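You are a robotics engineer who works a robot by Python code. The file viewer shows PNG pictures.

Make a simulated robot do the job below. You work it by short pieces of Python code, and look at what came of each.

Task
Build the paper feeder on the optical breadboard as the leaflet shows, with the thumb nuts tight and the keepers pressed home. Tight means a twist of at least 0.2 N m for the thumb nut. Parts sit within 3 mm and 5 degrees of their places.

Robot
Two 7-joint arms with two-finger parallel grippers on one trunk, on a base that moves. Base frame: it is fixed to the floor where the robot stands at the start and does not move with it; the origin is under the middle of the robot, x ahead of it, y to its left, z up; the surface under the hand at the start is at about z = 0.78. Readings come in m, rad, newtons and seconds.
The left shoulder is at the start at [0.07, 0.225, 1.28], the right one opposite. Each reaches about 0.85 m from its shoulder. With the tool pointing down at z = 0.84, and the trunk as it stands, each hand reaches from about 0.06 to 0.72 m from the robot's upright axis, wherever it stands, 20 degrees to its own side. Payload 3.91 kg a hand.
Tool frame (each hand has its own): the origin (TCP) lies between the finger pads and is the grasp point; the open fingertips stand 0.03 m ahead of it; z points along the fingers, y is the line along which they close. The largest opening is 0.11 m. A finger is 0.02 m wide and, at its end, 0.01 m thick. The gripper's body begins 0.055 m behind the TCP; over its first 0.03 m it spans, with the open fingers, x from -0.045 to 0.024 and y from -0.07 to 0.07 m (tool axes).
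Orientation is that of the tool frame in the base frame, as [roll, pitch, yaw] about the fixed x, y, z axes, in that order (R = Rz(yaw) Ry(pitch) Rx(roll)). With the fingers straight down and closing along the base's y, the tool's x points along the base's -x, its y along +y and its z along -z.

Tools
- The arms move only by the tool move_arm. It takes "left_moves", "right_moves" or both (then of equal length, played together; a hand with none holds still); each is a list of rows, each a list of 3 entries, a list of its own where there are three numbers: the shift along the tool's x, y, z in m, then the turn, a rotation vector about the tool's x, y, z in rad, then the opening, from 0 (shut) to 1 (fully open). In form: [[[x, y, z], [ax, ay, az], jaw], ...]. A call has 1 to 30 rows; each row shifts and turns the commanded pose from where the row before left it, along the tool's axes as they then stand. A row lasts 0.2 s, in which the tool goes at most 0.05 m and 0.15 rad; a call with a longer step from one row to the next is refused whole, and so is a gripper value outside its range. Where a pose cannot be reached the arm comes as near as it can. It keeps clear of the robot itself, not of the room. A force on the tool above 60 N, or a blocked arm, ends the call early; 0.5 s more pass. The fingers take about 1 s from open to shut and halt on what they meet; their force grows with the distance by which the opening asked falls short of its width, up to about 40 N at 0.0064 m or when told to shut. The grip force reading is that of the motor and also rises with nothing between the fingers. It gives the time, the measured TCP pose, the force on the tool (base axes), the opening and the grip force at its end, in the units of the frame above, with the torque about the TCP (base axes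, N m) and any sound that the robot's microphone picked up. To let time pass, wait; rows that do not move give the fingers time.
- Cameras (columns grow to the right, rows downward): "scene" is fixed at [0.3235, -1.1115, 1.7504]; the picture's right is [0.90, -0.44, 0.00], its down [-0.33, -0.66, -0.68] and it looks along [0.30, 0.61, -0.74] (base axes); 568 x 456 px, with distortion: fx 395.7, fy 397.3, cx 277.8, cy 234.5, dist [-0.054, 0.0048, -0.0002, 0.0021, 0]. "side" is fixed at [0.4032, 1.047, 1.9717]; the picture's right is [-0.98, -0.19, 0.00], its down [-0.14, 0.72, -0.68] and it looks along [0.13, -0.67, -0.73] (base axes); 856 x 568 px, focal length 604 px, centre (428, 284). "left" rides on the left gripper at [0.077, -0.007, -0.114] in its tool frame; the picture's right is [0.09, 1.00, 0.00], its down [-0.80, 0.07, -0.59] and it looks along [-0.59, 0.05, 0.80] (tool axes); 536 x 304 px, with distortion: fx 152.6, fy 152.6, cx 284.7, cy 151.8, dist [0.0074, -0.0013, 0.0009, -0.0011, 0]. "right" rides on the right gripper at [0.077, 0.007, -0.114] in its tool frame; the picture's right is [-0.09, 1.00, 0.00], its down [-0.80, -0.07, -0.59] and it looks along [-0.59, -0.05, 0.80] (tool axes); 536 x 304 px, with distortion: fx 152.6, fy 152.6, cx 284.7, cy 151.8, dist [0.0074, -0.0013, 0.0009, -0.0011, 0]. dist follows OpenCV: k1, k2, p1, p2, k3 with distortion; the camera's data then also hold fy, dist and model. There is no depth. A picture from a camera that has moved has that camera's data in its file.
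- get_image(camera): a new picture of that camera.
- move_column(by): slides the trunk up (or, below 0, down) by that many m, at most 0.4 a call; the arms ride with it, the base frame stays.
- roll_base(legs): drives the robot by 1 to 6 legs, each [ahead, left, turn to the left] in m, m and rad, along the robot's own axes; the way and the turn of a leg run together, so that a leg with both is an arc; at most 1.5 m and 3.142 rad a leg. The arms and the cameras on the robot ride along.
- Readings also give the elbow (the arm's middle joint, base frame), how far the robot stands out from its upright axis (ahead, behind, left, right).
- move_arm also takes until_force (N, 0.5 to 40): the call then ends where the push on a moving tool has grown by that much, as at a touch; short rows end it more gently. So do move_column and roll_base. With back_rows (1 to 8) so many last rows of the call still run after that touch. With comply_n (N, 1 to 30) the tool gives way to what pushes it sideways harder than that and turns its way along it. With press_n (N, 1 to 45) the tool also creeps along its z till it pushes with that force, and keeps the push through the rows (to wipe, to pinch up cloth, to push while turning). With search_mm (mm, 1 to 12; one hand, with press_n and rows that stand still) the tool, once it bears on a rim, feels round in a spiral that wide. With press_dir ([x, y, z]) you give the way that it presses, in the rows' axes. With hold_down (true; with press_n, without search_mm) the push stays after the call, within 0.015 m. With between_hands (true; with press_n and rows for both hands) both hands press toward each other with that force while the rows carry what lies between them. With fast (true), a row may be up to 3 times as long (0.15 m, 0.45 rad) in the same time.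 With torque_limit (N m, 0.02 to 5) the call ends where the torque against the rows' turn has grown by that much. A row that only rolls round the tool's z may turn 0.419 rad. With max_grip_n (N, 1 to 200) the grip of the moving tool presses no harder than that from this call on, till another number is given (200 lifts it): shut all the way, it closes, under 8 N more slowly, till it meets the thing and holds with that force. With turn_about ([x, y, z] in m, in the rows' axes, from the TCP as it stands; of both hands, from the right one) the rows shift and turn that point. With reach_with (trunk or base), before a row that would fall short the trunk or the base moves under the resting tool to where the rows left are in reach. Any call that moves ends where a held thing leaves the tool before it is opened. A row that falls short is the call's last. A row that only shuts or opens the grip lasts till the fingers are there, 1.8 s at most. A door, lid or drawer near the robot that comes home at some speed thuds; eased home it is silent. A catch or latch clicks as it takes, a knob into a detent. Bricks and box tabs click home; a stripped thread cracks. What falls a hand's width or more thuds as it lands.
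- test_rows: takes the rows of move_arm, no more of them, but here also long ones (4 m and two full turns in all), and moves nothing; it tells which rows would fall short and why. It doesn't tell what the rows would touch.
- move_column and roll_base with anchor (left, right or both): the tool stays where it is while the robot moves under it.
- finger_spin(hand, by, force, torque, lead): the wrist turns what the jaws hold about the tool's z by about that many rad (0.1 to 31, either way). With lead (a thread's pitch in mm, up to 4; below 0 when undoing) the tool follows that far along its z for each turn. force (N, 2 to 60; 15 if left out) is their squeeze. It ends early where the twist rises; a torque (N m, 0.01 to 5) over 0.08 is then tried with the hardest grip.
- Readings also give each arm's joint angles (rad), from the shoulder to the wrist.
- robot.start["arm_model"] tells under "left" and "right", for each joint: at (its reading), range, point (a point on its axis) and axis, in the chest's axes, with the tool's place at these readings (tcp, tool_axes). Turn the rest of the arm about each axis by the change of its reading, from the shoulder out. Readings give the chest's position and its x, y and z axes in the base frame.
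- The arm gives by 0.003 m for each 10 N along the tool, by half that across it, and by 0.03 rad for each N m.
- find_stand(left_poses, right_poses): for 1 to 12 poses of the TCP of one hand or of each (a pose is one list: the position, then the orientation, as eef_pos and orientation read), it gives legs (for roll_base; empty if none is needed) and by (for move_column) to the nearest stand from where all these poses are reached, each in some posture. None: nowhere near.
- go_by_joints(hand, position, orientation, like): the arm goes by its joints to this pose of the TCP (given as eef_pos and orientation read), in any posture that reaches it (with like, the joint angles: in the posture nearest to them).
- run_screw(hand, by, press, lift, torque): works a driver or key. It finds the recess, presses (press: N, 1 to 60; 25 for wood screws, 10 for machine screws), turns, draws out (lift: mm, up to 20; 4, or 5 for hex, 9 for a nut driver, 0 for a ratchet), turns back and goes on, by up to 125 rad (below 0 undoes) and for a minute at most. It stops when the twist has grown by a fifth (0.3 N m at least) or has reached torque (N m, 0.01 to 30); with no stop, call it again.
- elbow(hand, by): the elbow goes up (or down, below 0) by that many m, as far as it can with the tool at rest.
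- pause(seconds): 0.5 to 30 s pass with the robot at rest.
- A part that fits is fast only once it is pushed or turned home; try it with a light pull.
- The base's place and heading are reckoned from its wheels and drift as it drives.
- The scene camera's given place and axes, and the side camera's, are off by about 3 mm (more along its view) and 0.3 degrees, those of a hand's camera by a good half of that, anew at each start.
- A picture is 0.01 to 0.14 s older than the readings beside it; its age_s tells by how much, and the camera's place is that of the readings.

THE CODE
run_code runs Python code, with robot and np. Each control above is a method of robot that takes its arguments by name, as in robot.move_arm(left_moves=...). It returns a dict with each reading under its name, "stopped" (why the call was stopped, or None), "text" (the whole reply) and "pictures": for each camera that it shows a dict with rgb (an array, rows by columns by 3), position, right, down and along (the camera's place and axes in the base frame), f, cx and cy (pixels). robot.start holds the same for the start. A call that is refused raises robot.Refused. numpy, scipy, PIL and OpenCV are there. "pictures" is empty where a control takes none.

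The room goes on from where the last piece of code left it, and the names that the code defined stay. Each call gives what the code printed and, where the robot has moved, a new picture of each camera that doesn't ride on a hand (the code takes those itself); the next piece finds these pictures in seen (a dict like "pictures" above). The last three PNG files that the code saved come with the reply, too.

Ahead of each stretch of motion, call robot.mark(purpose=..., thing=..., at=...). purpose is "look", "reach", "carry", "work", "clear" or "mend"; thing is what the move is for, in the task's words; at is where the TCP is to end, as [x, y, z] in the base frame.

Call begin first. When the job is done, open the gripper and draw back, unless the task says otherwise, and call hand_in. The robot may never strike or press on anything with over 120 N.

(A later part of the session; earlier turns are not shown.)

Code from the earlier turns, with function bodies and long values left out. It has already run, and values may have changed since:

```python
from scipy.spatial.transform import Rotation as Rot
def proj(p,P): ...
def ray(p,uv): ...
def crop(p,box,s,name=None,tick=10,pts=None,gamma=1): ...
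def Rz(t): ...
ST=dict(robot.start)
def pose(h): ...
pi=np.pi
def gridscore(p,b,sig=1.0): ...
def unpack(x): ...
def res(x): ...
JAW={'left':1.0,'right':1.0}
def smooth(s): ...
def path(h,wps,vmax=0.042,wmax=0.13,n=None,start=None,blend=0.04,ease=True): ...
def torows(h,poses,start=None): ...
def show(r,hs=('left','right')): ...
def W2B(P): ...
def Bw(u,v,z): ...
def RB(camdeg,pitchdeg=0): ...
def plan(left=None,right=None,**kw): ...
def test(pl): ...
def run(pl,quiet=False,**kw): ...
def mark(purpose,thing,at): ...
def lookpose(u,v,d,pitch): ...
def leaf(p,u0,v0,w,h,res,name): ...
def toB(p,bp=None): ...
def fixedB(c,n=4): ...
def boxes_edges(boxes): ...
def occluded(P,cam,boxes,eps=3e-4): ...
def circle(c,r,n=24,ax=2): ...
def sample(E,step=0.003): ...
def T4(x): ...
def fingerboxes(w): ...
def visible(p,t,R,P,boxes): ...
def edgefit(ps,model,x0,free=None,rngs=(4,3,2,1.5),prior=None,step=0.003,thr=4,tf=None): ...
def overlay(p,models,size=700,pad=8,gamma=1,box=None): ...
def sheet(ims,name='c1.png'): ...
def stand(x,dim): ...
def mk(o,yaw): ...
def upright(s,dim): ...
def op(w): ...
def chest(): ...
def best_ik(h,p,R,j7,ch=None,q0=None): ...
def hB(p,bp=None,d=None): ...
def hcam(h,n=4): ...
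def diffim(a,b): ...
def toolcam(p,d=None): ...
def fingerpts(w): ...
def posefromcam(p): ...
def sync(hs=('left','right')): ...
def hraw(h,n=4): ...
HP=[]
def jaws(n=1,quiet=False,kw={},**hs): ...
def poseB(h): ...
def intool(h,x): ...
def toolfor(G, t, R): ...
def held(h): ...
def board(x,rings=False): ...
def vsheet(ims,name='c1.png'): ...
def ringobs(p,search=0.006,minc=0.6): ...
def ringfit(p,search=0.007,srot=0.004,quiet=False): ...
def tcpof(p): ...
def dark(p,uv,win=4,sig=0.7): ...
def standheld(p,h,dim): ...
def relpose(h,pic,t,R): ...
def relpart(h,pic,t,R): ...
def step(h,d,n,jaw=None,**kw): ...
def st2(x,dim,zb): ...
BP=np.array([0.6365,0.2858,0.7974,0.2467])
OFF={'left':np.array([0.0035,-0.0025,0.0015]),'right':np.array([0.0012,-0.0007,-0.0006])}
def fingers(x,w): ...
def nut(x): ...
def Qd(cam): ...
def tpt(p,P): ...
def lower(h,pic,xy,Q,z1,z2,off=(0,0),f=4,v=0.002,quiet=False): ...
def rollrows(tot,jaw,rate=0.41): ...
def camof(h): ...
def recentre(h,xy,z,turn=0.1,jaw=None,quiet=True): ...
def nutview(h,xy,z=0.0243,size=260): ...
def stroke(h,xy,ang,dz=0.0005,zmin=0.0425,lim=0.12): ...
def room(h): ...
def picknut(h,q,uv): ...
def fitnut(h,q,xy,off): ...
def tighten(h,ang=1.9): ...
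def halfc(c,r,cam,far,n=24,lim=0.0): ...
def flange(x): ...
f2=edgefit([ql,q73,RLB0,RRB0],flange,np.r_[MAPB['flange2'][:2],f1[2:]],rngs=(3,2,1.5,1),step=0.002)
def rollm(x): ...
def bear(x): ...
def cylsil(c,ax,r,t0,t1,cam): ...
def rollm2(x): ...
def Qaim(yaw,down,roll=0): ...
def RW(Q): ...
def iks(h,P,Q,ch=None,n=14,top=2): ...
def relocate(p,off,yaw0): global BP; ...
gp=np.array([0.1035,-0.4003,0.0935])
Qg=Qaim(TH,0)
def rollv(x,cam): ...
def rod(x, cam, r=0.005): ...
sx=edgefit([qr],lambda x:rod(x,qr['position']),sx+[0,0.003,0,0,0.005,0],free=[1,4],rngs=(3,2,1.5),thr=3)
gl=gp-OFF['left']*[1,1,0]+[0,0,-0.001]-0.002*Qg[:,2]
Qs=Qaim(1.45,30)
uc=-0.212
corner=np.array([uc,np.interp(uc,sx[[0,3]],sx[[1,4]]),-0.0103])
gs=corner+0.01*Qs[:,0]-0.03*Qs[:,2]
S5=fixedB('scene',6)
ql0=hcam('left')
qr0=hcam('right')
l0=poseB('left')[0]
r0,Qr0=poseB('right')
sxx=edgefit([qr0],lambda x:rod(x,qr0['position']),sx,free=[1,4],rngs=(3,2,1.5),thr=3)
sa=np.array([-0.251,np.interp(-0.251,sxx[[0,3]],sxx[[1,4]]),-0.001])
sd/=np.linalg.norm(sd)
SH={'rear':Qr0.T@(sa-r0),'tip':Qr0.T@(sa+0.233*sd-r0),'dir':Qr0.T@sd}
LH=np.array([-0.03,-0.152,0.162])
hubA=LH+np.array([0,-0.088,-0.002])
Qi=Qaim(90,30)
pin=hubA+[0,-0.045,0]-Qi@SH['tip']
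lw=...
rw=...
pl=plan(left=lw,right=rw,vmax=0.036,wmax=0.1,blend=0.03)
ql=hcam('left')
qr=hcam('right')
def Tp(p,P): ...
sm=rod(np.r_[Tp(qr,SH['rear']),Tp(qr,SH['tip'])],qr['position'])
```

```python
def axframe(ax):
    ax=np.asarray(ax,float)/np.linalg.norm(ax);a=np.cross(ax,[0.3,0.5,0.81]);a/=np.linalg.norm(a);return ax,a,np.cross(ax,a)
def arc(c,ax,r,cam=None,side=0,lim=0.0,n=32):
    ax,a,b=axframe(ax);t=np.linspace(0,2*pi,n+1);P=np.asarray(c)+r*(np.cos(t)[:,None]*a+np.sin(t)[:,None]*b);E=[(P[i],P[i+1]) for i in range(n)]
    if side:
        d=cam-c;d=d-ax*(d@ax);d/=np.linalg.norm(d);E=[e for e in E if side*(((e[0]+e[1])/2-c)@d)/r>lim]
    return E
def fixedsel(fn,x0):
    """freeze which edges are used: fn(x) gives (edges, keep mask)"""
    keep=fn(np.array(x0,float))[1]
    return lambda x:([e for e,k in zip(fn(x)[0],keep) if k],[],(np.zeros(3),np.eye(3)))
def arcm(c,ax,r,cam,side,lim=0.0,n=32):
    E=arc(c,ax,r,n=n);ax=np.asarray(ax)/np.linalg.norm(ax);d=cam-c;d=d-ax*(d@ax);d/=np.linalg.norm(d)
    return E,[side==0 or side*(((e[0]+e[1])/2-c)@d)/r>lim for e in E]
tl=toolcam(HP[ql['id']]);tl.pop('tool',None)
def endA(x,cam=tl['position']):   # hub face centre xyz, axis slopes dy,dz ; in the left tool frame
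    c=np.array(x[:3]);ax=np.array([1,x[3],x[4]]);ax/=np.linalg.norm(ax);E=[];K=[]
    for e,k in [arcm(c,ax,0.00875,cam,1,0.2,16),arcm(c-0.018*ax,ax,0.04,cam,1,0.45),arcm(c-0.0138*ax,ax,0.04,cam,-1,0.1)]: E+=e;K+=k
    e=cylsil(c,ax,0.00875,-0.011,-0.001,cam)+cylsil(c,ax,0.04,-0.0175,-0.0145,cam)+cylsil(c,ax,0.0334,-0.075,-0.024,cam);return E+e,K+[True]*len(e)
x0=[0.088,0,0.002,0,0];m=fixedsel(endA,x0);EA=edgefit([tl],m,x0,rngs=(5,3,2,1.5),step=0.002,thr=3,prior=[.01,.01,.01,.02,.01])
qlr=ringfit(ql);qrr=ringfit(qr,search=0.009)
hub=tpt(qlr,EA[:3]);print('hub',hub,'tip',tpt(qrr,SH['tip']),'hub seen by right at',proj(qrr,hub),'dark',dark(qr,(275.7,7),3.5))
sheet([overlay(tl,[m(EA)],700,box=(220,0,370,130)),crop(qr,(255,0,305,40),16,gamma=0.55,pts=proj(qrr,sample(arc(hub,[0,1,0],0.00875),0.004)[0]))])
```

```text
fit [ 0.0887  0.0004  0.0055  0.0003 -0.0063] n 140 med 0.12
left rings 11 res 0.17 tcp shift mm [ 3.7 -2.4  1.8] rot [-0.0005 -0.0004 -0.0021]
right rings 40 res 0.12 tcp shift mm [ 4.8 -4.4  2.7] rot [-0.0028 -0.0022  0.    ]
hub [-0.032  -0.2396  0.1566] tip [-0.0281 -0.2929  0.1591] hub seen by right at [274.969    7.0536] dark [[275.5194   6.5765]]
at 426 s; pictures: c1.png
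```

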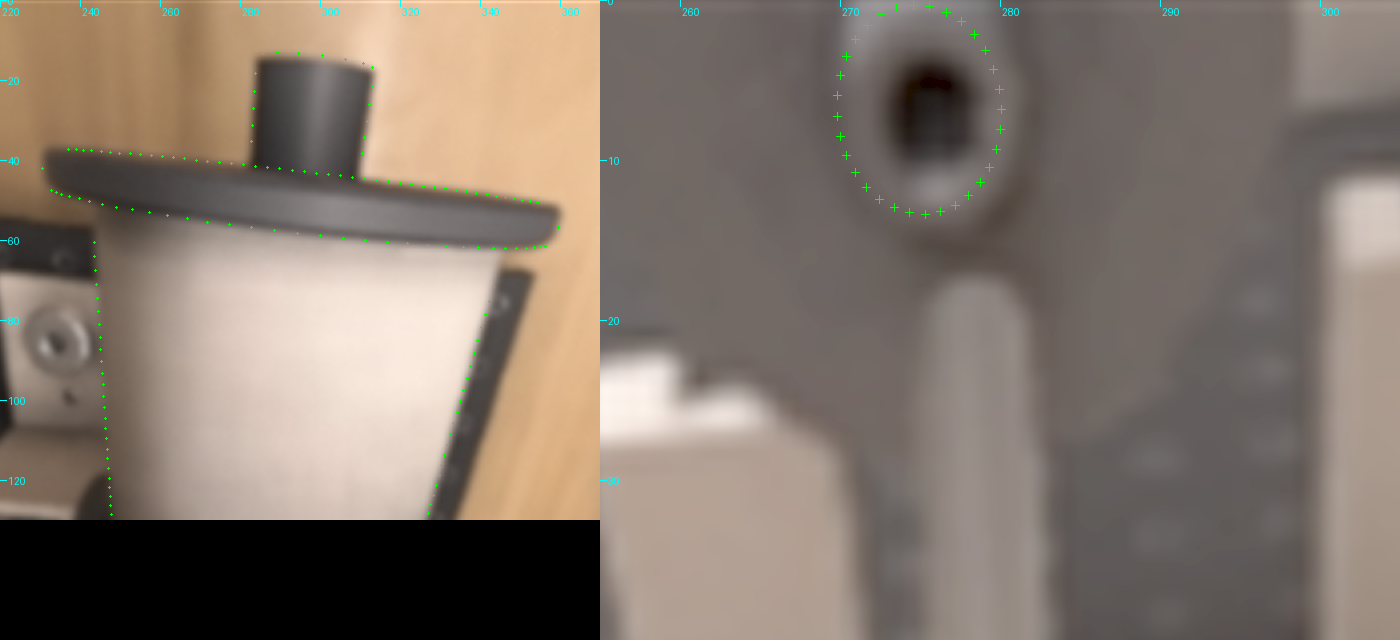

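```python
tr=toolcam(HP[qr['id']]);v=ray(tr,(278.2,20.6));ss=np.linspace(0.25,0.4,1500);Ps=tr['position']+ss[:,None]*v
rear=SH['rear']+0.001*np.array([0.866,0,-0.5]);k=np.argmin(abs(np.linalg.norm(Ps-rear,axis=1)-0.233));SH['tip']=Ps[k];SH['rear']=rear;SH['dir']=(Ps[k]-rear)/0.233;print(SH)
def align(Q,d_tool,d_goal):
    a=Q@d_tool;w=np.cross(a,d_goal);s=np.linalg.norm(w);return (Rot.from_rotvec(w/s*np.arcsin(s)).as_matrix()@Q) if s>1e-9 else Q
axA=tcpof(qlr)[1]@np.array([1,EA[3],EA[4]]);axA/=np.linalg.norm(axA);print('roll axis',axA)
vv=ray(qrr,(275.6,7.3));hubr=qrr['position']+vv*((hub-qrr['position'])@vv);print(hubr)
Qn=align(tcpof(qrr)[1],SH['dir'],-axA)
a=relpose('right',qrr,hubr+axA*0.005-Qn@SH['tip'],Qn)
mark('carry','shaft',a[0])
run(plan(right=[a],vmax=0.012))
ql=hcam('left');qr=hcam('right')
sheet([crop(ql,(265,0,330,50),12),crop(qr,(258,0,298,40),16,gamma=0.55)])
```

```text
{'rear': array([-0.0214, -0.0001, -0.0082]), 'tip': array([0.0977, 0.0003, 0.192 ]), 'dir': array([0.5113, 0.0014, 0.8592])}
roll axis [-0.0017 -1.      0.0054]
[-0.0309 -0.2398  0.1562]
right p [ 0.716  -0.1635  0.9658] B [-0.034  -0.4537  0.1684] cam 90.2 zax [-0.2144  0.8332 -0.5097] F [-0.4, 0.0, -0.6] M [-0.13, -0.02, -0.02] w 0.0093 g 40.4 q [ 1.45  0.96 -2.03  1.96 -0.23  0.36 -2.15]
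t 427.4 stopped: None | right joints allow a turn about the tool's z of: [5.411, -1.047]
at 427 s; pictures: scene, side, c1.png
```

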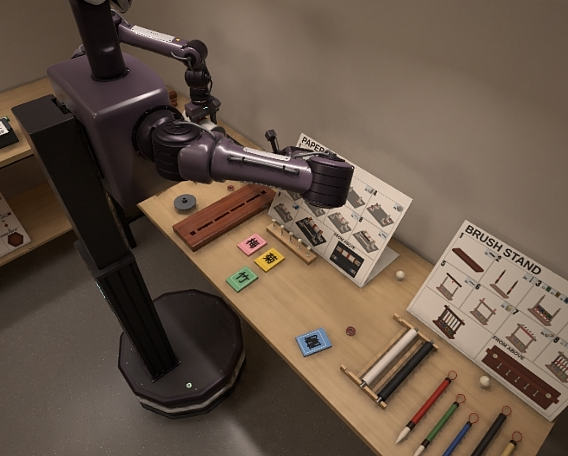

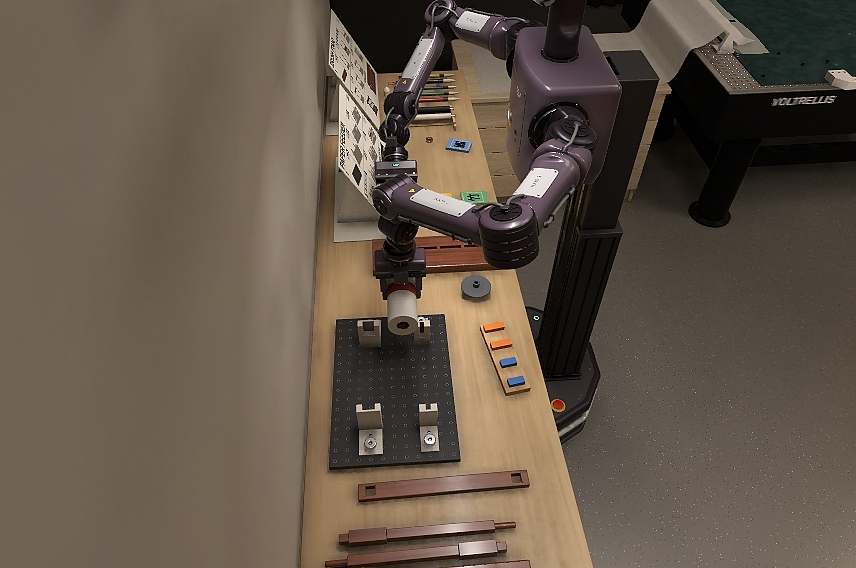

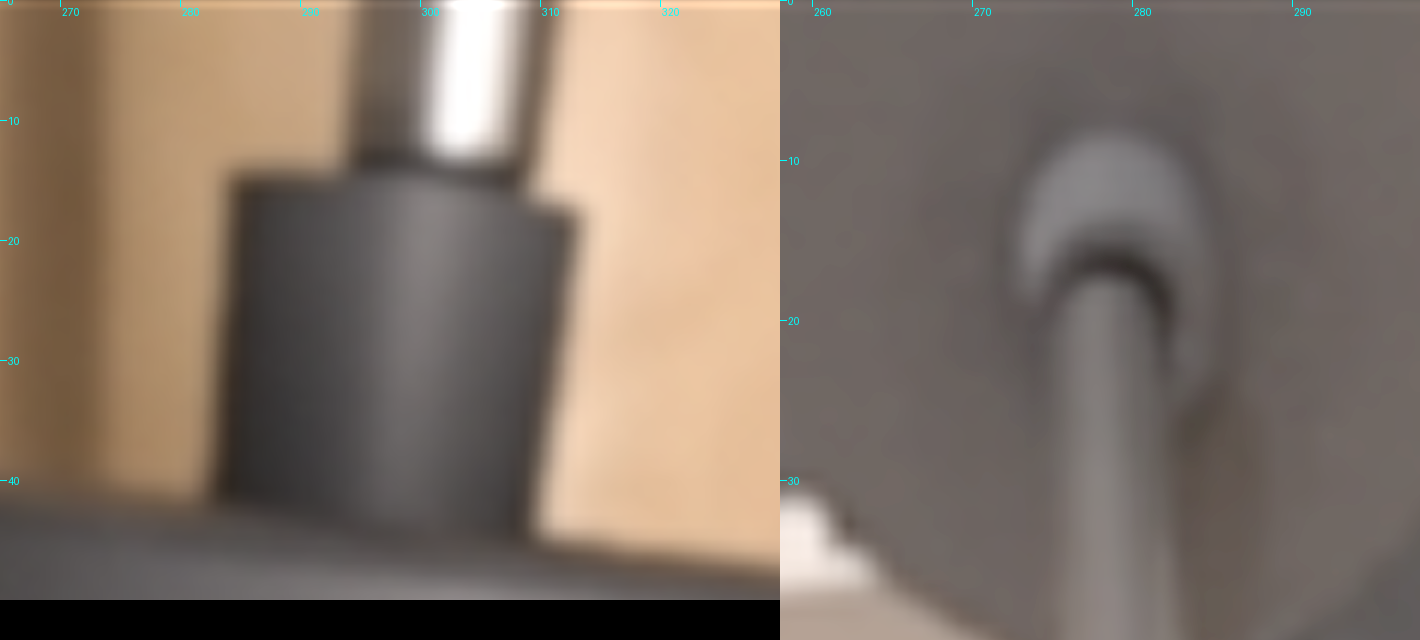

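```python
ql=hcam('left',12);qr=hcam('right',12)
def stretch(p,box,s,pts=None,lo=1,hi=99):
    x0,y0,x1,y1=box;a=p['rgb'][y0:y1,x0:x1].astype(float);l,h=np.percentile(a,lo),np.percentile(a,hi)
    q=dict(p);q['rgb']=np.clip((p['rgb'].astype(float)-l)/(h-l)*255,0,255).astype(np.uint8);return crop(q,box,s,tick=5,pts=pts)
sheet([stretch(ql,(278,0,320,26),18),stretch(qr,(266,4,292,32),26)])
g=ql['rgb'].astype(float)
for v in (2,6,10): print(v,np.round(g[v,288:316,0]-g[v,288:316,2]).astype(int),np.round(g[v,288:316].mean(1)).astype(int))
print('col',np.round(g[4:22,297].mean(1)).astype(int),np.round(g[4:22,303].mean(1)).astype(int))
print(np.round(qr['rgb'][8:28,271:287].astype(float).mean(2)).astype(int))
```

```text
2 [68 67 66 66 64 60 51 40 32 25 23 20 17 13  9  5  1  2  9 16 22 26 32 41 50 58 61 62] [162 162 163 164 165 160 141 114  98  95  97 101 116 151 200 241 252 252 244 214 171 127 101 123 165 193 202 203]
6 [67 66 66 66 63 57 47 37 29 24 21 19 15 11  6  2  1  3 12 19 23 28 34 44 53 58 61 61] [161 161 161 163 163 153 127 103  96  96  98 105 129 173 222 250 253 251 234 198 154 111 106 146 186 203 206 206]
10 [68 67 67 65 61 54 42 30 23 19 16 14 11  8  5  1  2 10 16 21 25 31 39 47 54 58 59 60] [158 159 160 161 160 145 113  85  77  78  82  97 133 186 233 251 252 244 216 175 128 100 129 176 202 208 209 207]
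col [ 96  96  96  93  88  82  78  77  71  59  67  88  99 101 103 102 103 103] [246 249 250 251 251 251 251 249 223 165 103  92 112 121 120 119 117 116]
[[47 46 45 42 40 42 47 50 50 46 42 40 40 41 43 46]
 [47 47 44 39 42 53 65 69 68 63 54 45 39 39 43 47]
 [47 47 42 41 55 71 80 81 77 73 67 57 44 37 41 47]
 [45 44 42 51 71 80 84 83 78 75 71 65 53 39 39 44]
 [43 42 44 62 78 82 84 82 78 75 72 67 57 43 39 42]
 [42 41 48 67 80 81 79 76 72 70 70 67 60 46 38 40]
 [43 40 54 76 80 73 63 56 53 52 58 62 59 49 40 40]
 [43 40 56 79 71 54 43 40 39 39 45 52 54 50 42 39]
 [42 39 55 74 57 38 28 20 18 21 33 44 48 48 43 39]
 [42 39 52 61 43 30 25 25 20 14 15 30 43 47 43 38]
 [41 39 48 52 37 35 50 58 49 35 17 19 38 46 42 37]
 [41 38 40 40 36 49 64 67 56 45 27 18 35 45 41 36]
 [42 39 38 36 39 54 67 68 56 47 35 21 35 43 40 36]
 [43 41 38 37 43 56 67 68 58 49 39 26 40 44 40 37]
 [43 41 38 36 44 56 67 69 59 50 43 31 44 45 39 37]
 [45 42 41 38 45 56 67 70 60 51 44 33 41 44 38 36]
 [47 44 42 40 46 57 68 71 62 52 46 38 41 38 33 34]
 [47 46 43 41 47 57 69 72 63 53 47 40 37 33 30 33]
 [48 47 45 43 47 57 68 72 63 53 48 41 32 28 30 35]
 [48 48 46 44 49 58 70 74 65 54 48 40 30 28 32 35]]
at 427 s; pictures: c1.png
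```

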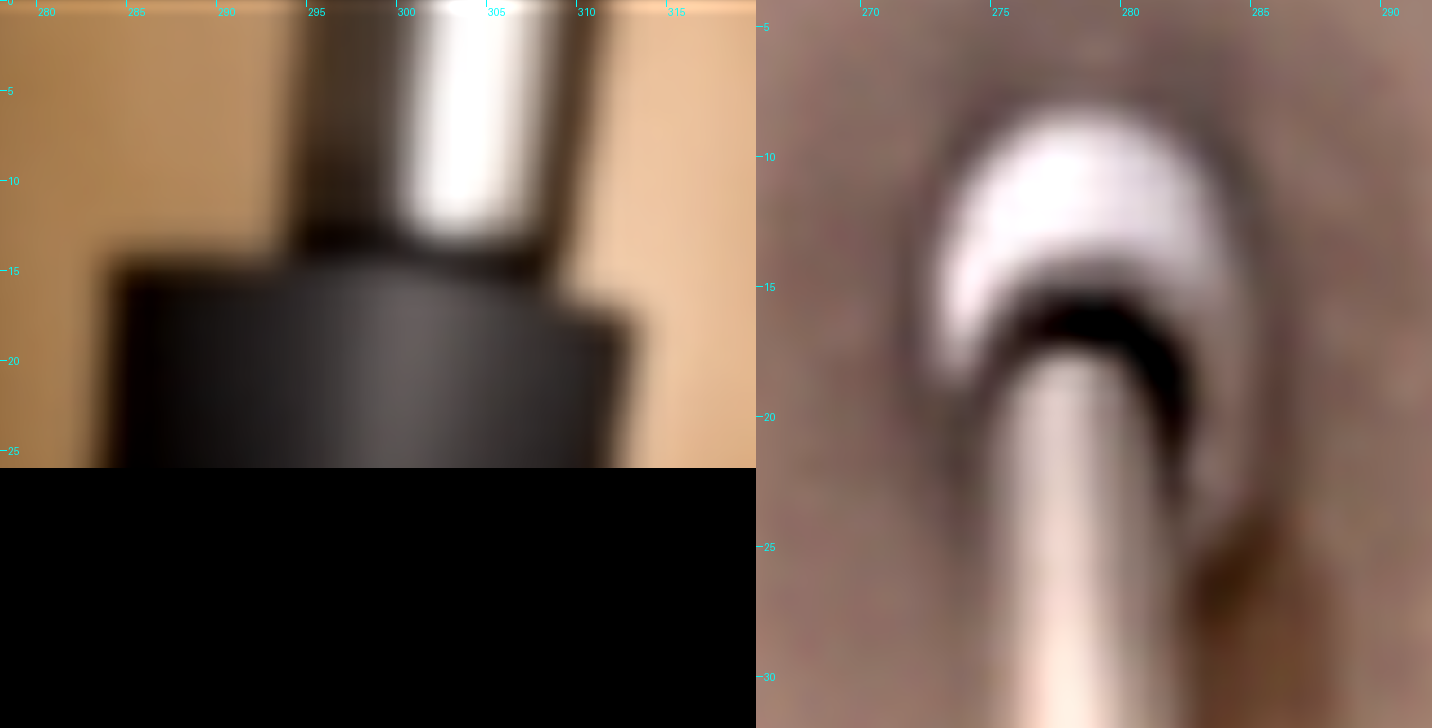

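```python
def rowsB(h,ds,jaw=None):
    """rows from displacements given in board axes (no turn)"""
    Q=poseB(h)[1];j=JAW[h] if jaw is None else jaw
    return [[[round(float(v),6) for v in Q.T@np.asarray(d,float)],[0,0,0],j] for d in ds]
fw=-axA
mark('work','shaft',pose('right')[0]+Rz(BP[3])@(fw*0.175))
r=run({'right_moves':rowsB('right',[np.array([0.0016,0,0.0009])-fw*0.0005,[0,0,0]]+[fw*0.002]*3+[fw*0.004]*5)},until_force=4)
ql=hcam('left');qr=hcam('right');print(ST['left_wrist_force'],ST['left_moment'])
sheet([crop(ql,(215,0,375,80),5),stretch(qr,(250,0,310,70),7)])
```

```text
right p [ 0.7109 -0.1376  0.9677] B [-0.0326 -0.4274  0.1703] cam 90.3 zax [-0.215   0.8331 -0.5097] F [0.1, -0.4, -2.1] M [-0.17, -0.04, -0.01] w 0.0093 g 40.7 q [ 1.43  0.89 -2.    1.95 -0.22  0.31 -2.12]
t 429.8 stopped: None | right joints allow a turn about the tool's z of: [5.411, -1.047]
[-0.6, -0.3, -2.1] [-0.06, 0.0, 0.02]
at 430 s; pictures: scene, side, c1.png
```

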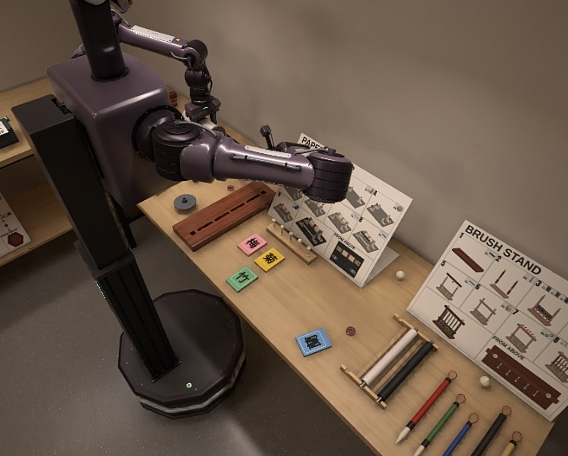

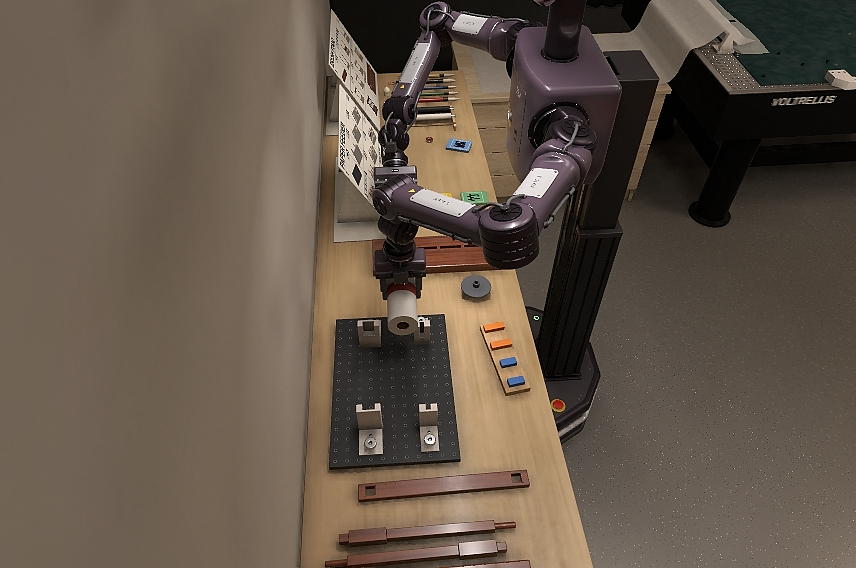

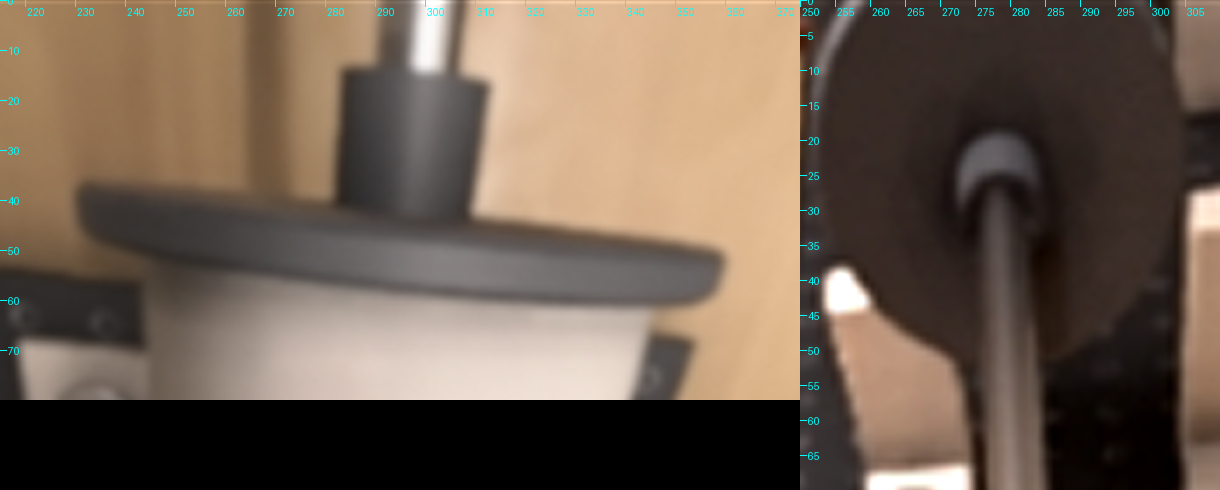

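```python
p0=poseB('right')[0]
r=run({'right_moves':rowsB('right',[fw*0.005+[0,0,-0.0001]]*4+[fw*0.005]*26)},until_force=9,comply_n=2.5)
ql=hcam('left');qr=hcam('right');print('moved',poseB('right')[0]-p0,ST['left_wrist_force'],ST['left_moment'])
D6=fixedB('side',6)
sheet([crop(ql,(215,0,375,80),4),stretch(qr,(230,40,340,175),5),crop(D6,(380,295,425,345),12)])
```

```text
right p [0.6744 0.0086 0.9659] B [-0.0321 -0.2767  0.1685] cam 90.3 zax [-0.215   0.8331 -0.5097] F [-0.8, -0.2, -1.7] M [-0.17, -0.03, 0.01] w 0.0093 g 40.3 q [ 1.34  0.46 -1.88  1.76 -0.22  0.09 -1.97]
t 436.2 stopped: None | right joints allow a turn about the tool's z of: [5.76, -1.396]
moved [-0.0005  0.1498 -0.0018] [0.4, 0.2, -1.5] [-0.02, -0.02, 0.07]
at 436 s; pictures: scene, side, c1.png
```

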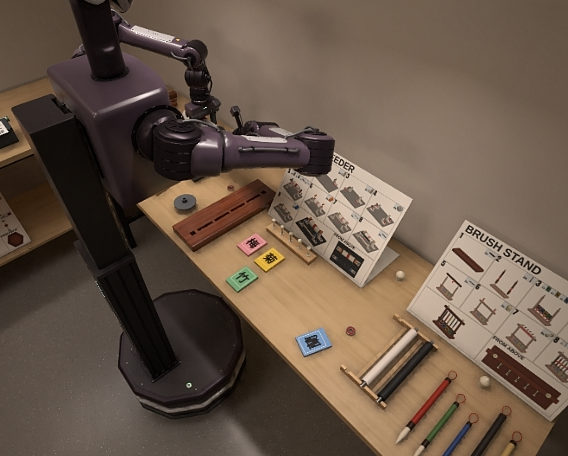

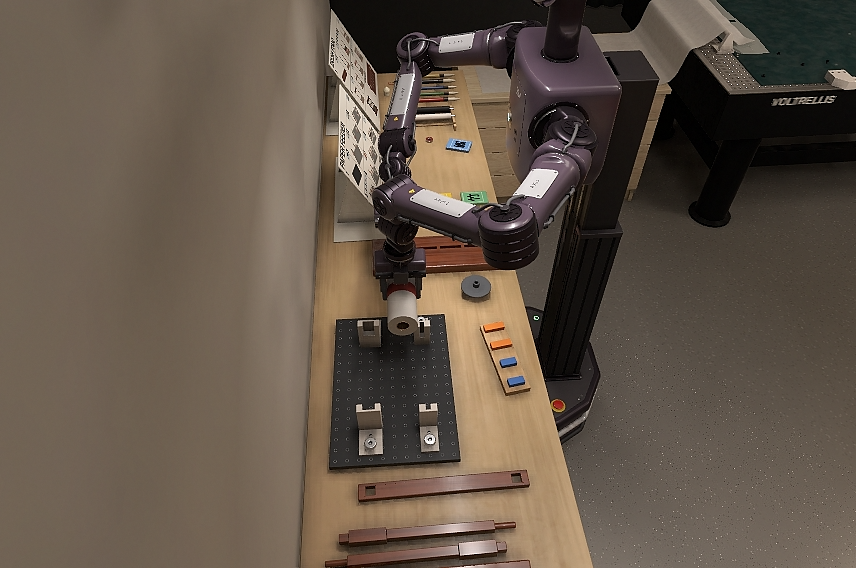

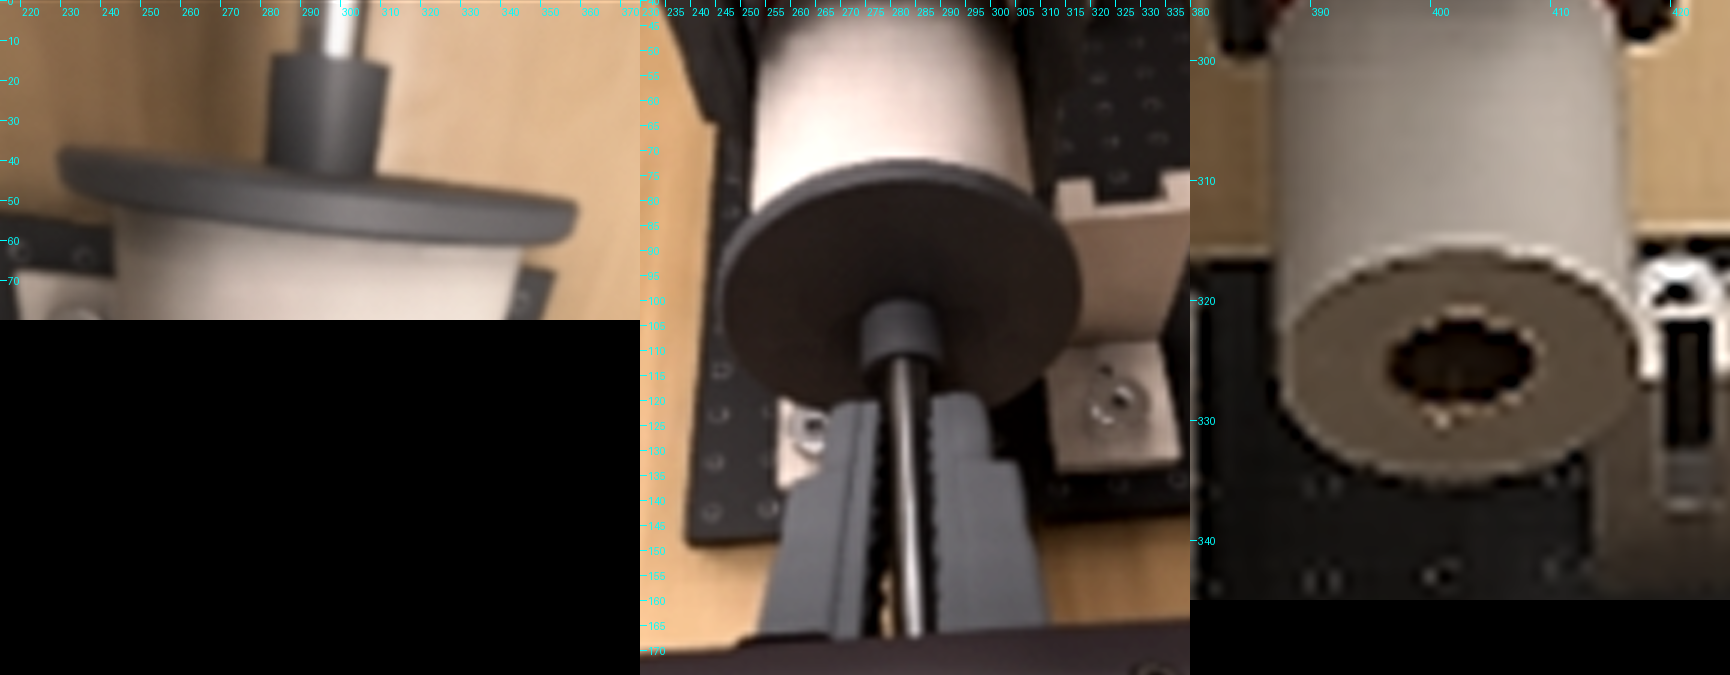

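```python
mark('work','shaft',pose('right')[0]+Rz(BP[3])@(fw*0.008))
o=op(0.02)
run({'right_moves':[[[0,0,0],[0,0,0],o]]+rowsB('right',[-fw*0.012,-fw*0.022,-fw*0.02+[0,0,-0.003],-fw*0.006+[0,0,-0.0035]],o)})
ql=hcam('left');qr=hcam('right');print(ST['left_wrist_force'],ST['left_moment'])
sheet([crop(ql,(215,0,375,80),4),stretch(qr,(230,30,340,165),5)])
```

```text
right p [ 0.6892 -0.0504  0.9596] B [-0.0322 -0.3375  0.1622] cam 90.2 zax [-0.2181  0.8312 -0.5114] F [-0.2, 0.0, 0.8] M [0.02, -0.03, -0.02] w 0.0202 g 0.1 q [ 1.34  0.64 -1.91  1.85 -0.22  0.16 -2.04]
t 438.0 stopped: None | right joints allow a turn about the tool's z of: [5.76, -1.222]
[0.6, 0.2, -5.2] [-0.01, 0.04, -0.01]
at 438 s; pictures: scene, side, c1.png
```

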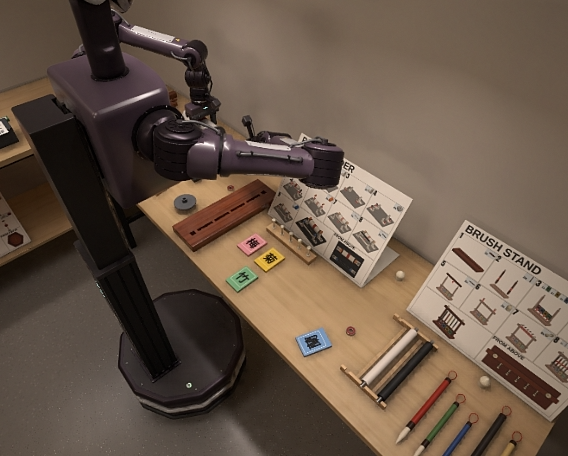

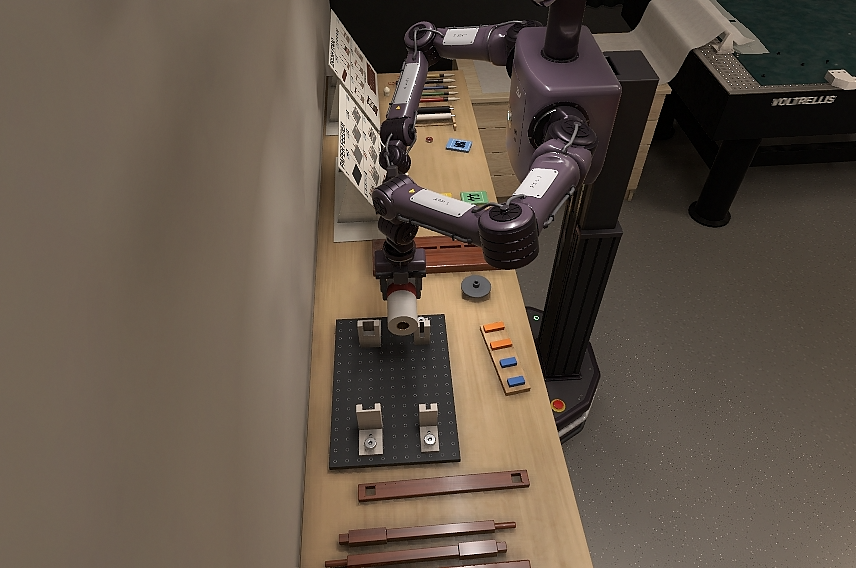

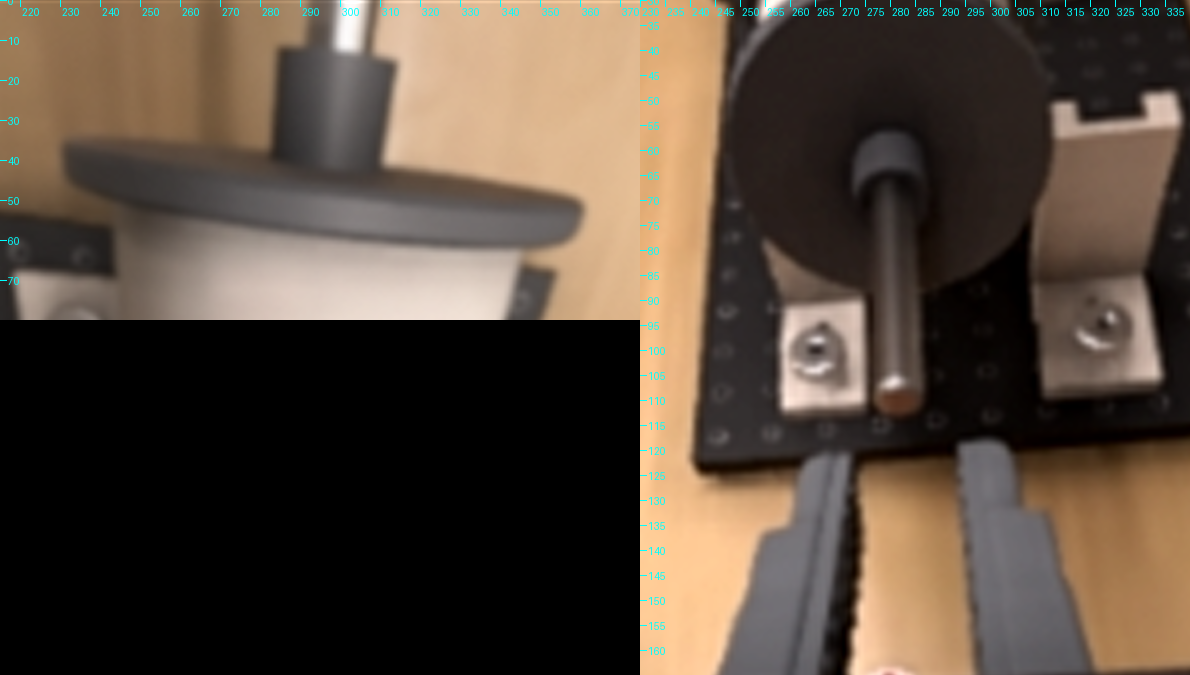

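```python
p0=poseB('right')[0]
run({'right_moves':rowsB('right',[[0,0,0.0005]],0.0)},max_grip_n=8,quiet=True)
r=run({'right_moves':rowsB('right',[fw*0.005+[0,0,-0.0001]]*12+[fw*0.002]*7,0.0)},until_force=6)
ql=hcam('left');qr=hcam('right');print('moved',poseB('right')[0]-p0,ST['left_wrist_force'],ST['left_moment'])
D6=fixedB('side',6)
sheet([crop(ql,(215,0,375,80),4),stretch(qr,(230,40,340,175),4),crop(D6,(380,305,425,350),12)])
```

```text
right p [0.669  0.0174 0.9594] B [-0.0352 -0.2668  0.162 ] cam 89.9 zax [-0.2196  0.8308 -0.5114] F [2.0, -4.9, 0.3] M [-0.06, -0.02, -0.01] w 0.0 g 18.7 q [ 1.31  0.42 -1.86  1.72 -0.23  0.08 -1.98]
t 444.8 stopped: None | right joints allow a turn about the tool's z of: [5.76, -1.396]
moved [ 0.      0.0715 -0.002 ] [-0.8, 5.1, -4.2] [-0.05, -0.02, 0.02]
at 445 s; pictures: scene, side, c1.png
```

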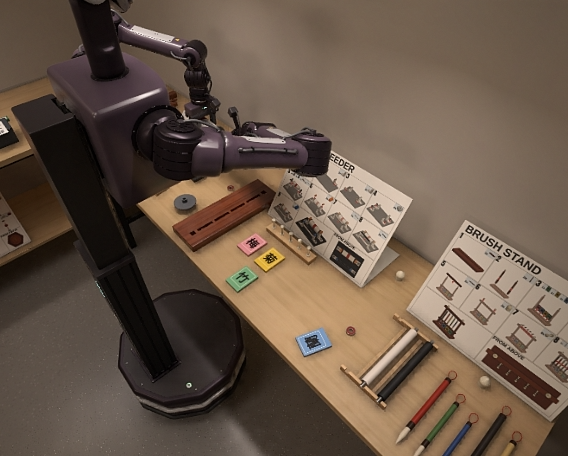

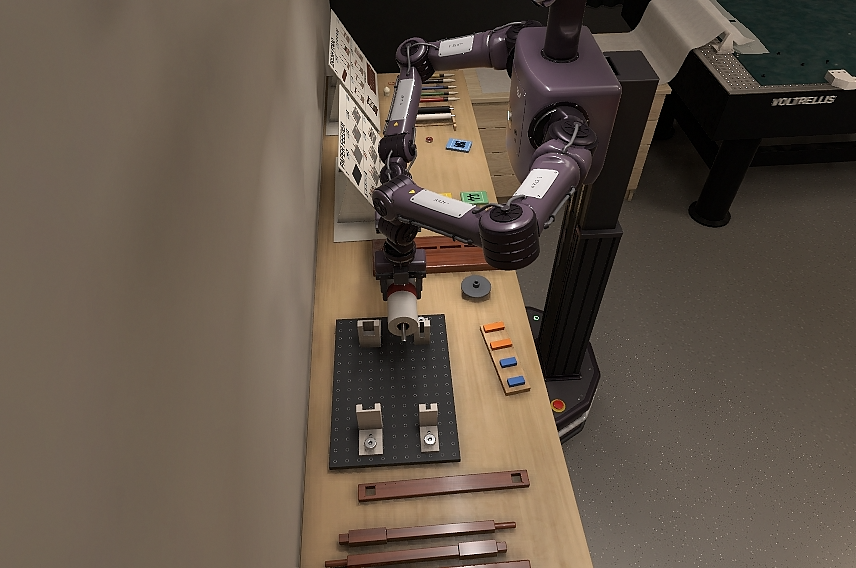

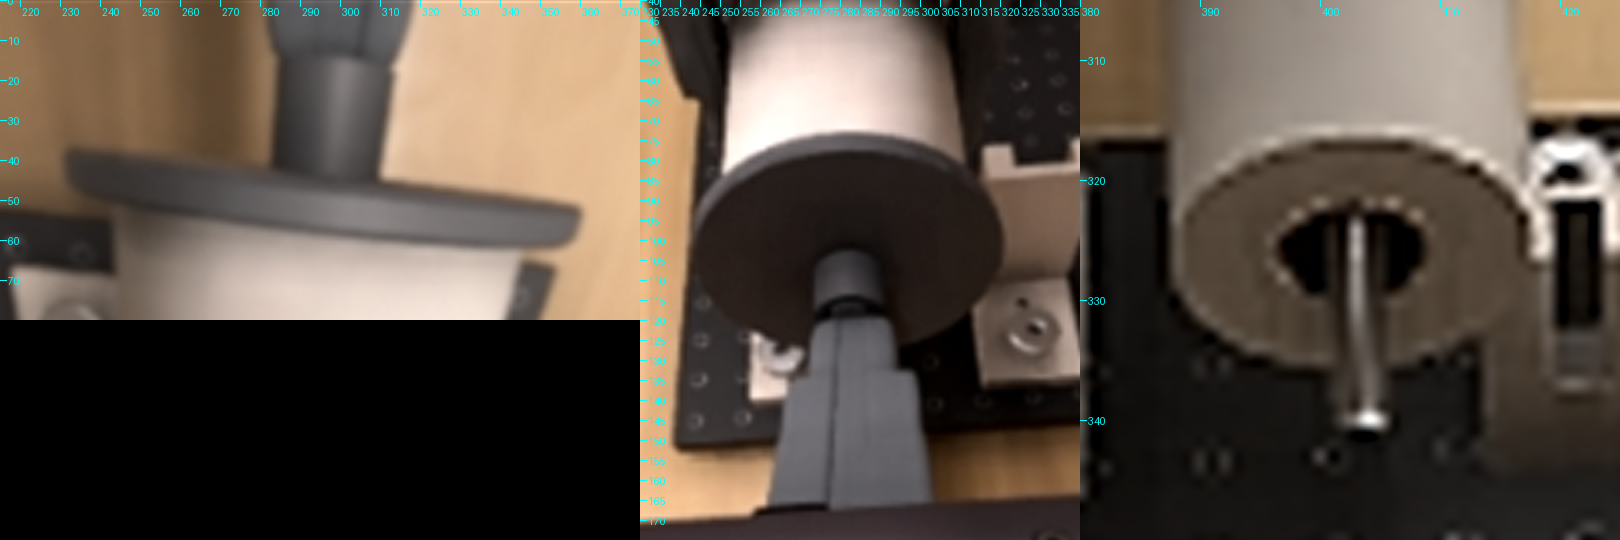

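```python
r0=poseB('right')[0];l0=poseB('left')[0]
LH2=np.array([-0.03,-0.105,0.18]);QB=Qaim(90,82)
hf=np.r_[f2[:2],0.085]
rw=[(Bw(*(r0+[0,-0.05,0])),None,0.2),(Bw(-0.15,-0.35,0.14),RW(Qaim(90,62)),0.7),(Bw(*hf),RW(Qd(90)),op(0.098))]
lw=[(Bw(*(l0+[0,0.02,0.005])),RW(Qd(-75))),(Bw(-0.02,-0.105,0.175),RW(Qd(0))),(Bw(*LH2),RW(QB))]
pl=plan(left=lw,right=rw,vmax=0.03,wmax=0.125,blend=0.03);r=test(pl)
# clearance between the swinging shaft end and the right hand
PL=path('left',lw,n=len(pl['left_moves']),vmax=0.03,wmax=0.125,blend=0.03);PR=path('right',rw,n=len(pl['left_moves']),vmax=0.03,wmax=0.125,blend=0.03)
def handpts(p,R): return p+np.array([[x,y,z] for x,z in ((0,0.03),(0,0),(-0.045,-0.055),(0.024,-0.055),(-0.045,-0.12),(0.03,-0.12)) for y in (-0.07,0,0.07)]+[[0.1,0,-0.11],[0.08,0,-0.09],[0,0,-0.2],[0,0,-0.26]])@R.T
print([round(float(np.linalg.norm(handpts(b[0],b[1])[:,None]-(a[0]+np.linspace(-0.147,0.09,12)[:,None]*a[1][:,0])[None],axis=2).min()),3) for a,b in zip(PL,PR)])
```

```text
27 rows
every row is in reach
[0.021, 0.042, 0.064, 0.081, 0.091, 0.105, 0.122, 0.14, 0.16, 0.182, 0.201, 0.215, 0.223, 0.221, 0.207, 0.189, 0.165, 0.141, 0.12, 0.106, 0.091, 0.075, 0.07, 0.078, 0.096, 0.118, 0.13]
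at 445 s; pictures: scene, side
```

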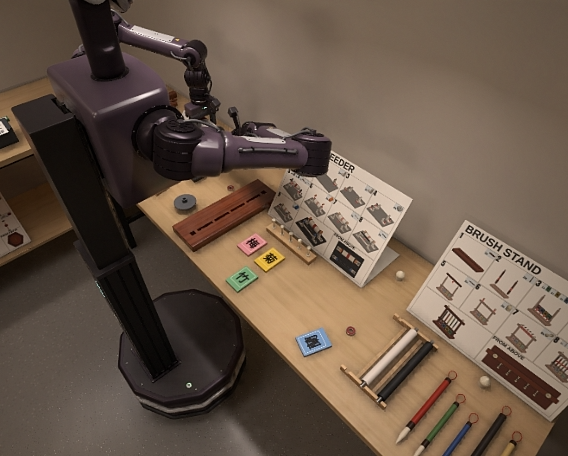

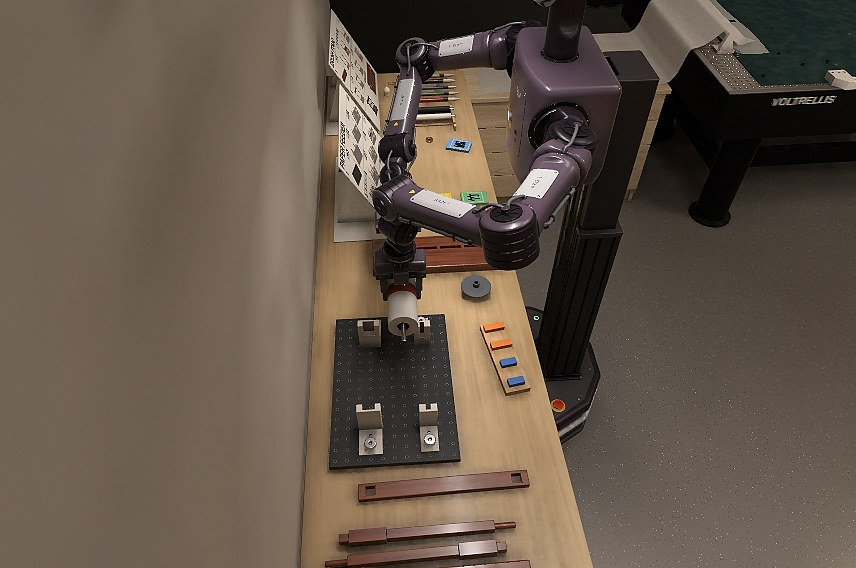

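```python
mark('reach','flange',Bw(*hf))
run(pl)
ql=hcam('left');qr=hcam('right');qrr=ringfit(qr,search=0.009)
f2b=edgefit([qr],flange,np.r_[f2[:2],0.006,0.04,0.0195,0.00875,0.006],free=[0,1,2,4],rngs=(6,4,3,2,1.5),step=0.002,prior=[.01,.01,.002,1,.003,1,1])
sheet([crop(ql,(215,0,375,80),4),overlay(qr,[flange(f2b)],600,pad=30)])
```

```text
left p [0.6366 0.174  0.9787] B [-0.0281 -0.1071  0.1813] cam 89.9 zax [-0.0287  0.1326 -0.9908] F [0.5, 0.4, -3.8] M [0.08, 0.03, 0.01] w 0.0655 g 39.5 q [ 1.88  1.05 -2.08  1.98 -1.4  -0.05  0.89]
right p [ 0.4841 -0.0463  0.8823] B [-0.23   -0.2832  0.0849] cam 89.7 zax [ 0.0013 -0.0028 -1.    ] F [0.9, 0.1, 0.1] M [0.02, -0.02, 0.05] w 0.0989 g 0.0 q [ 1.45 -0.36 -1.95  1.68 -1.25 -0.15 -1.09]
t 452.3 stopped: None | left joints allow a turn about the tool's z of: [3.84, -2.094] right joints allow a turn about the tool's z of: [4.189, -0.175]
too few rings 0
fit [-0.2308 -0.2848  0.0066  0.04    0.0202  0.0088  0.006 ] n 135 med 0.1
at 452 s; pictures: scene, side, c1.png
```

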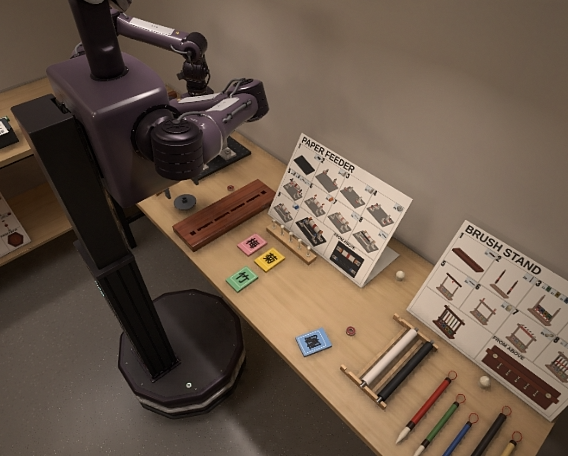

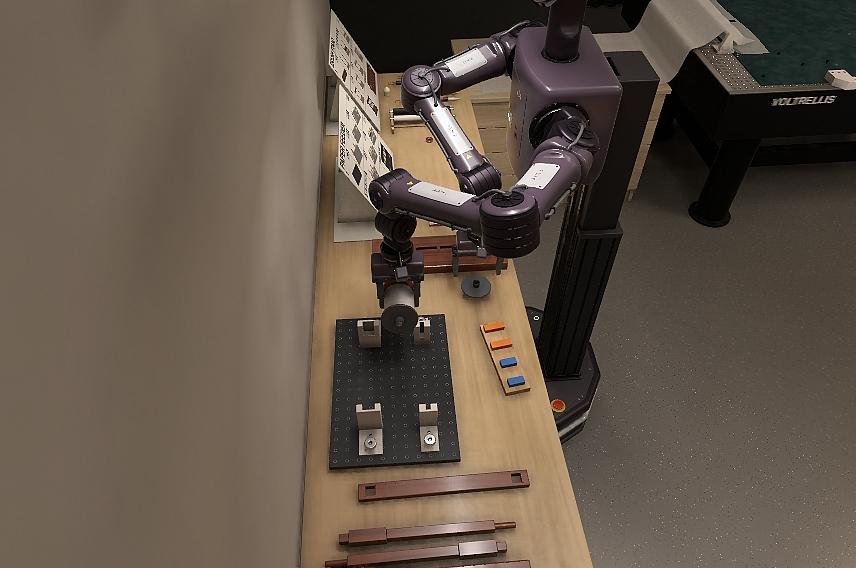

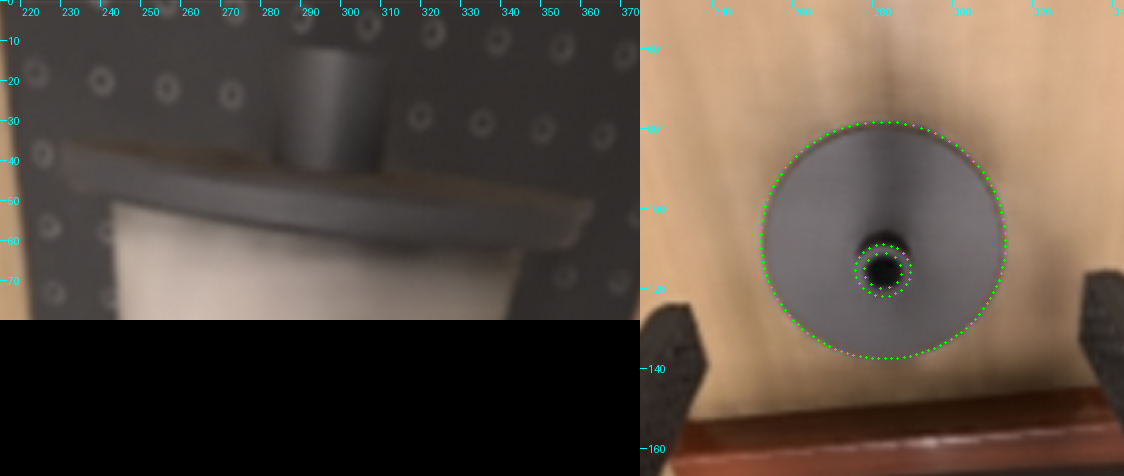

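```python
a=relpose('right',qr,np.r_[f2b[:2]-[0,0.0006],0.0262],Qd(90))
mark('reach','flange',a[0]);run(plan(right=[a],vmax=0.025),quiet=True)
qr=hcam('right');x=edgefit([qr],flange,f2b,free=[0,1,2,4],rngs=(4,3,2,1.5),step=0.002);t,Q=tcpof(qr);e=Q.T@(x[:3]-t);print('in tool',e)
if abs(e[0]-0.0006)<0.0025:
    jaws(right=0,kw=dict(max_grip_n=200))
    qr=hcam('right');x=edgefit([qr],flange,x,free=[0,1,2,4],rngs=(3,2,1.5),step=0.002);t,Q=tcpof(qr);FL=Q.T@(x[:3]-t);print('FL',FL,'table normal in tool',Q.T@[0,0,1]);qrF=qr
    YB=70;LH2=np.array([-0.02,-0.09,0.195]);QB=Qaim(YB,82);aB=QB[:,0];QF=Qaim(YB,-8)
    tipB=LH2+QB@[-0.1445,0,0.014];hov=tipB-0.088*aB-0.022*QF[:,0];print(tipB,hov,'wrist',hov-0.26*aB)
    r0=poseB('right')[0]
    rw=[(Bw(*(r0+[0,0,0.05])),None),(Bw(-0.16,-0.345,0.115),RW(Qaim(78,35))),(Bw(*hov),RW(QF))]
    lw=[(Bw(*LH2),RW(QB))]
    pl=plan(left=lw,right=rw,vmax=0.03,wmax=0.125,blend=0.03);r=test(pl)
    n=len(pl['left_moves']);PL=path('left',lw,n=n,vmax=0.03,wmax=0.125,blend=0.03);PR=path('right',rw,n=n,vmax=0.03,wmax=0.125,blend=0.03)
    print([round(float(np.linalg.norm(np.vstack([handpts(b[0],b[1]),b[0]+np.array([[0.04,0,0.022],[0,0,0.045]])@b[1].T])[:,None]-(a[0]+np.linspace(-0.147,0.09,12)[:,None]*a[1][:,0]+0.01*a[1][:,2])[None],axis=2).min()),3) for a,b in zip(PL,PR)])
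```

```text
fit [-0.2314 -0.2837  0.0063  0.04    0.0209  0.0088  0.006 ] n 112 med 0.12
in tool [ 0.0005 -0.0008  0.0188]
right p [ 0.4849 -0.0487  0.8219] B [-0.2299 -0.2857  0.0245] cam 90.5 zax [ 0.0015  0.0045 -1.    ] F [0.3, 0.3, 1.6] M [0.07, -0.03, 0.0] w 0.0774 g 39.5 q [ 1.26 -0.34 -2.02  1.56 -1.22 -0.3  -1.24]
t 454.9 stopped: None | right joints allow a turn about the tool's z of: [4.363, -0.175]
fit [-0.229  -0.2848  0.0064  0.04    0.0162  0.0088  0.006 ] n 91 med 0.2
FL [0.0007 0.0003 0.0195] table normal in tool [ 0.0047  0.0006 -1.    ]
[-0.0683 -0.2226  0.161 ] [-0.097  -0.3016  0.127 ] wrist [-0.1851 -0.5436  0.0908]
17 rows
every row is in reach
[0.13, 0.13, 0.121, 0.115, 0.113, 0.116, 0.122, 0.123, 0.12, 0.118, 0.111, 0.1, 0.089, 0.08, 0.066, 0.054, 0.048]
at 455 s; pictures: scene, side
```

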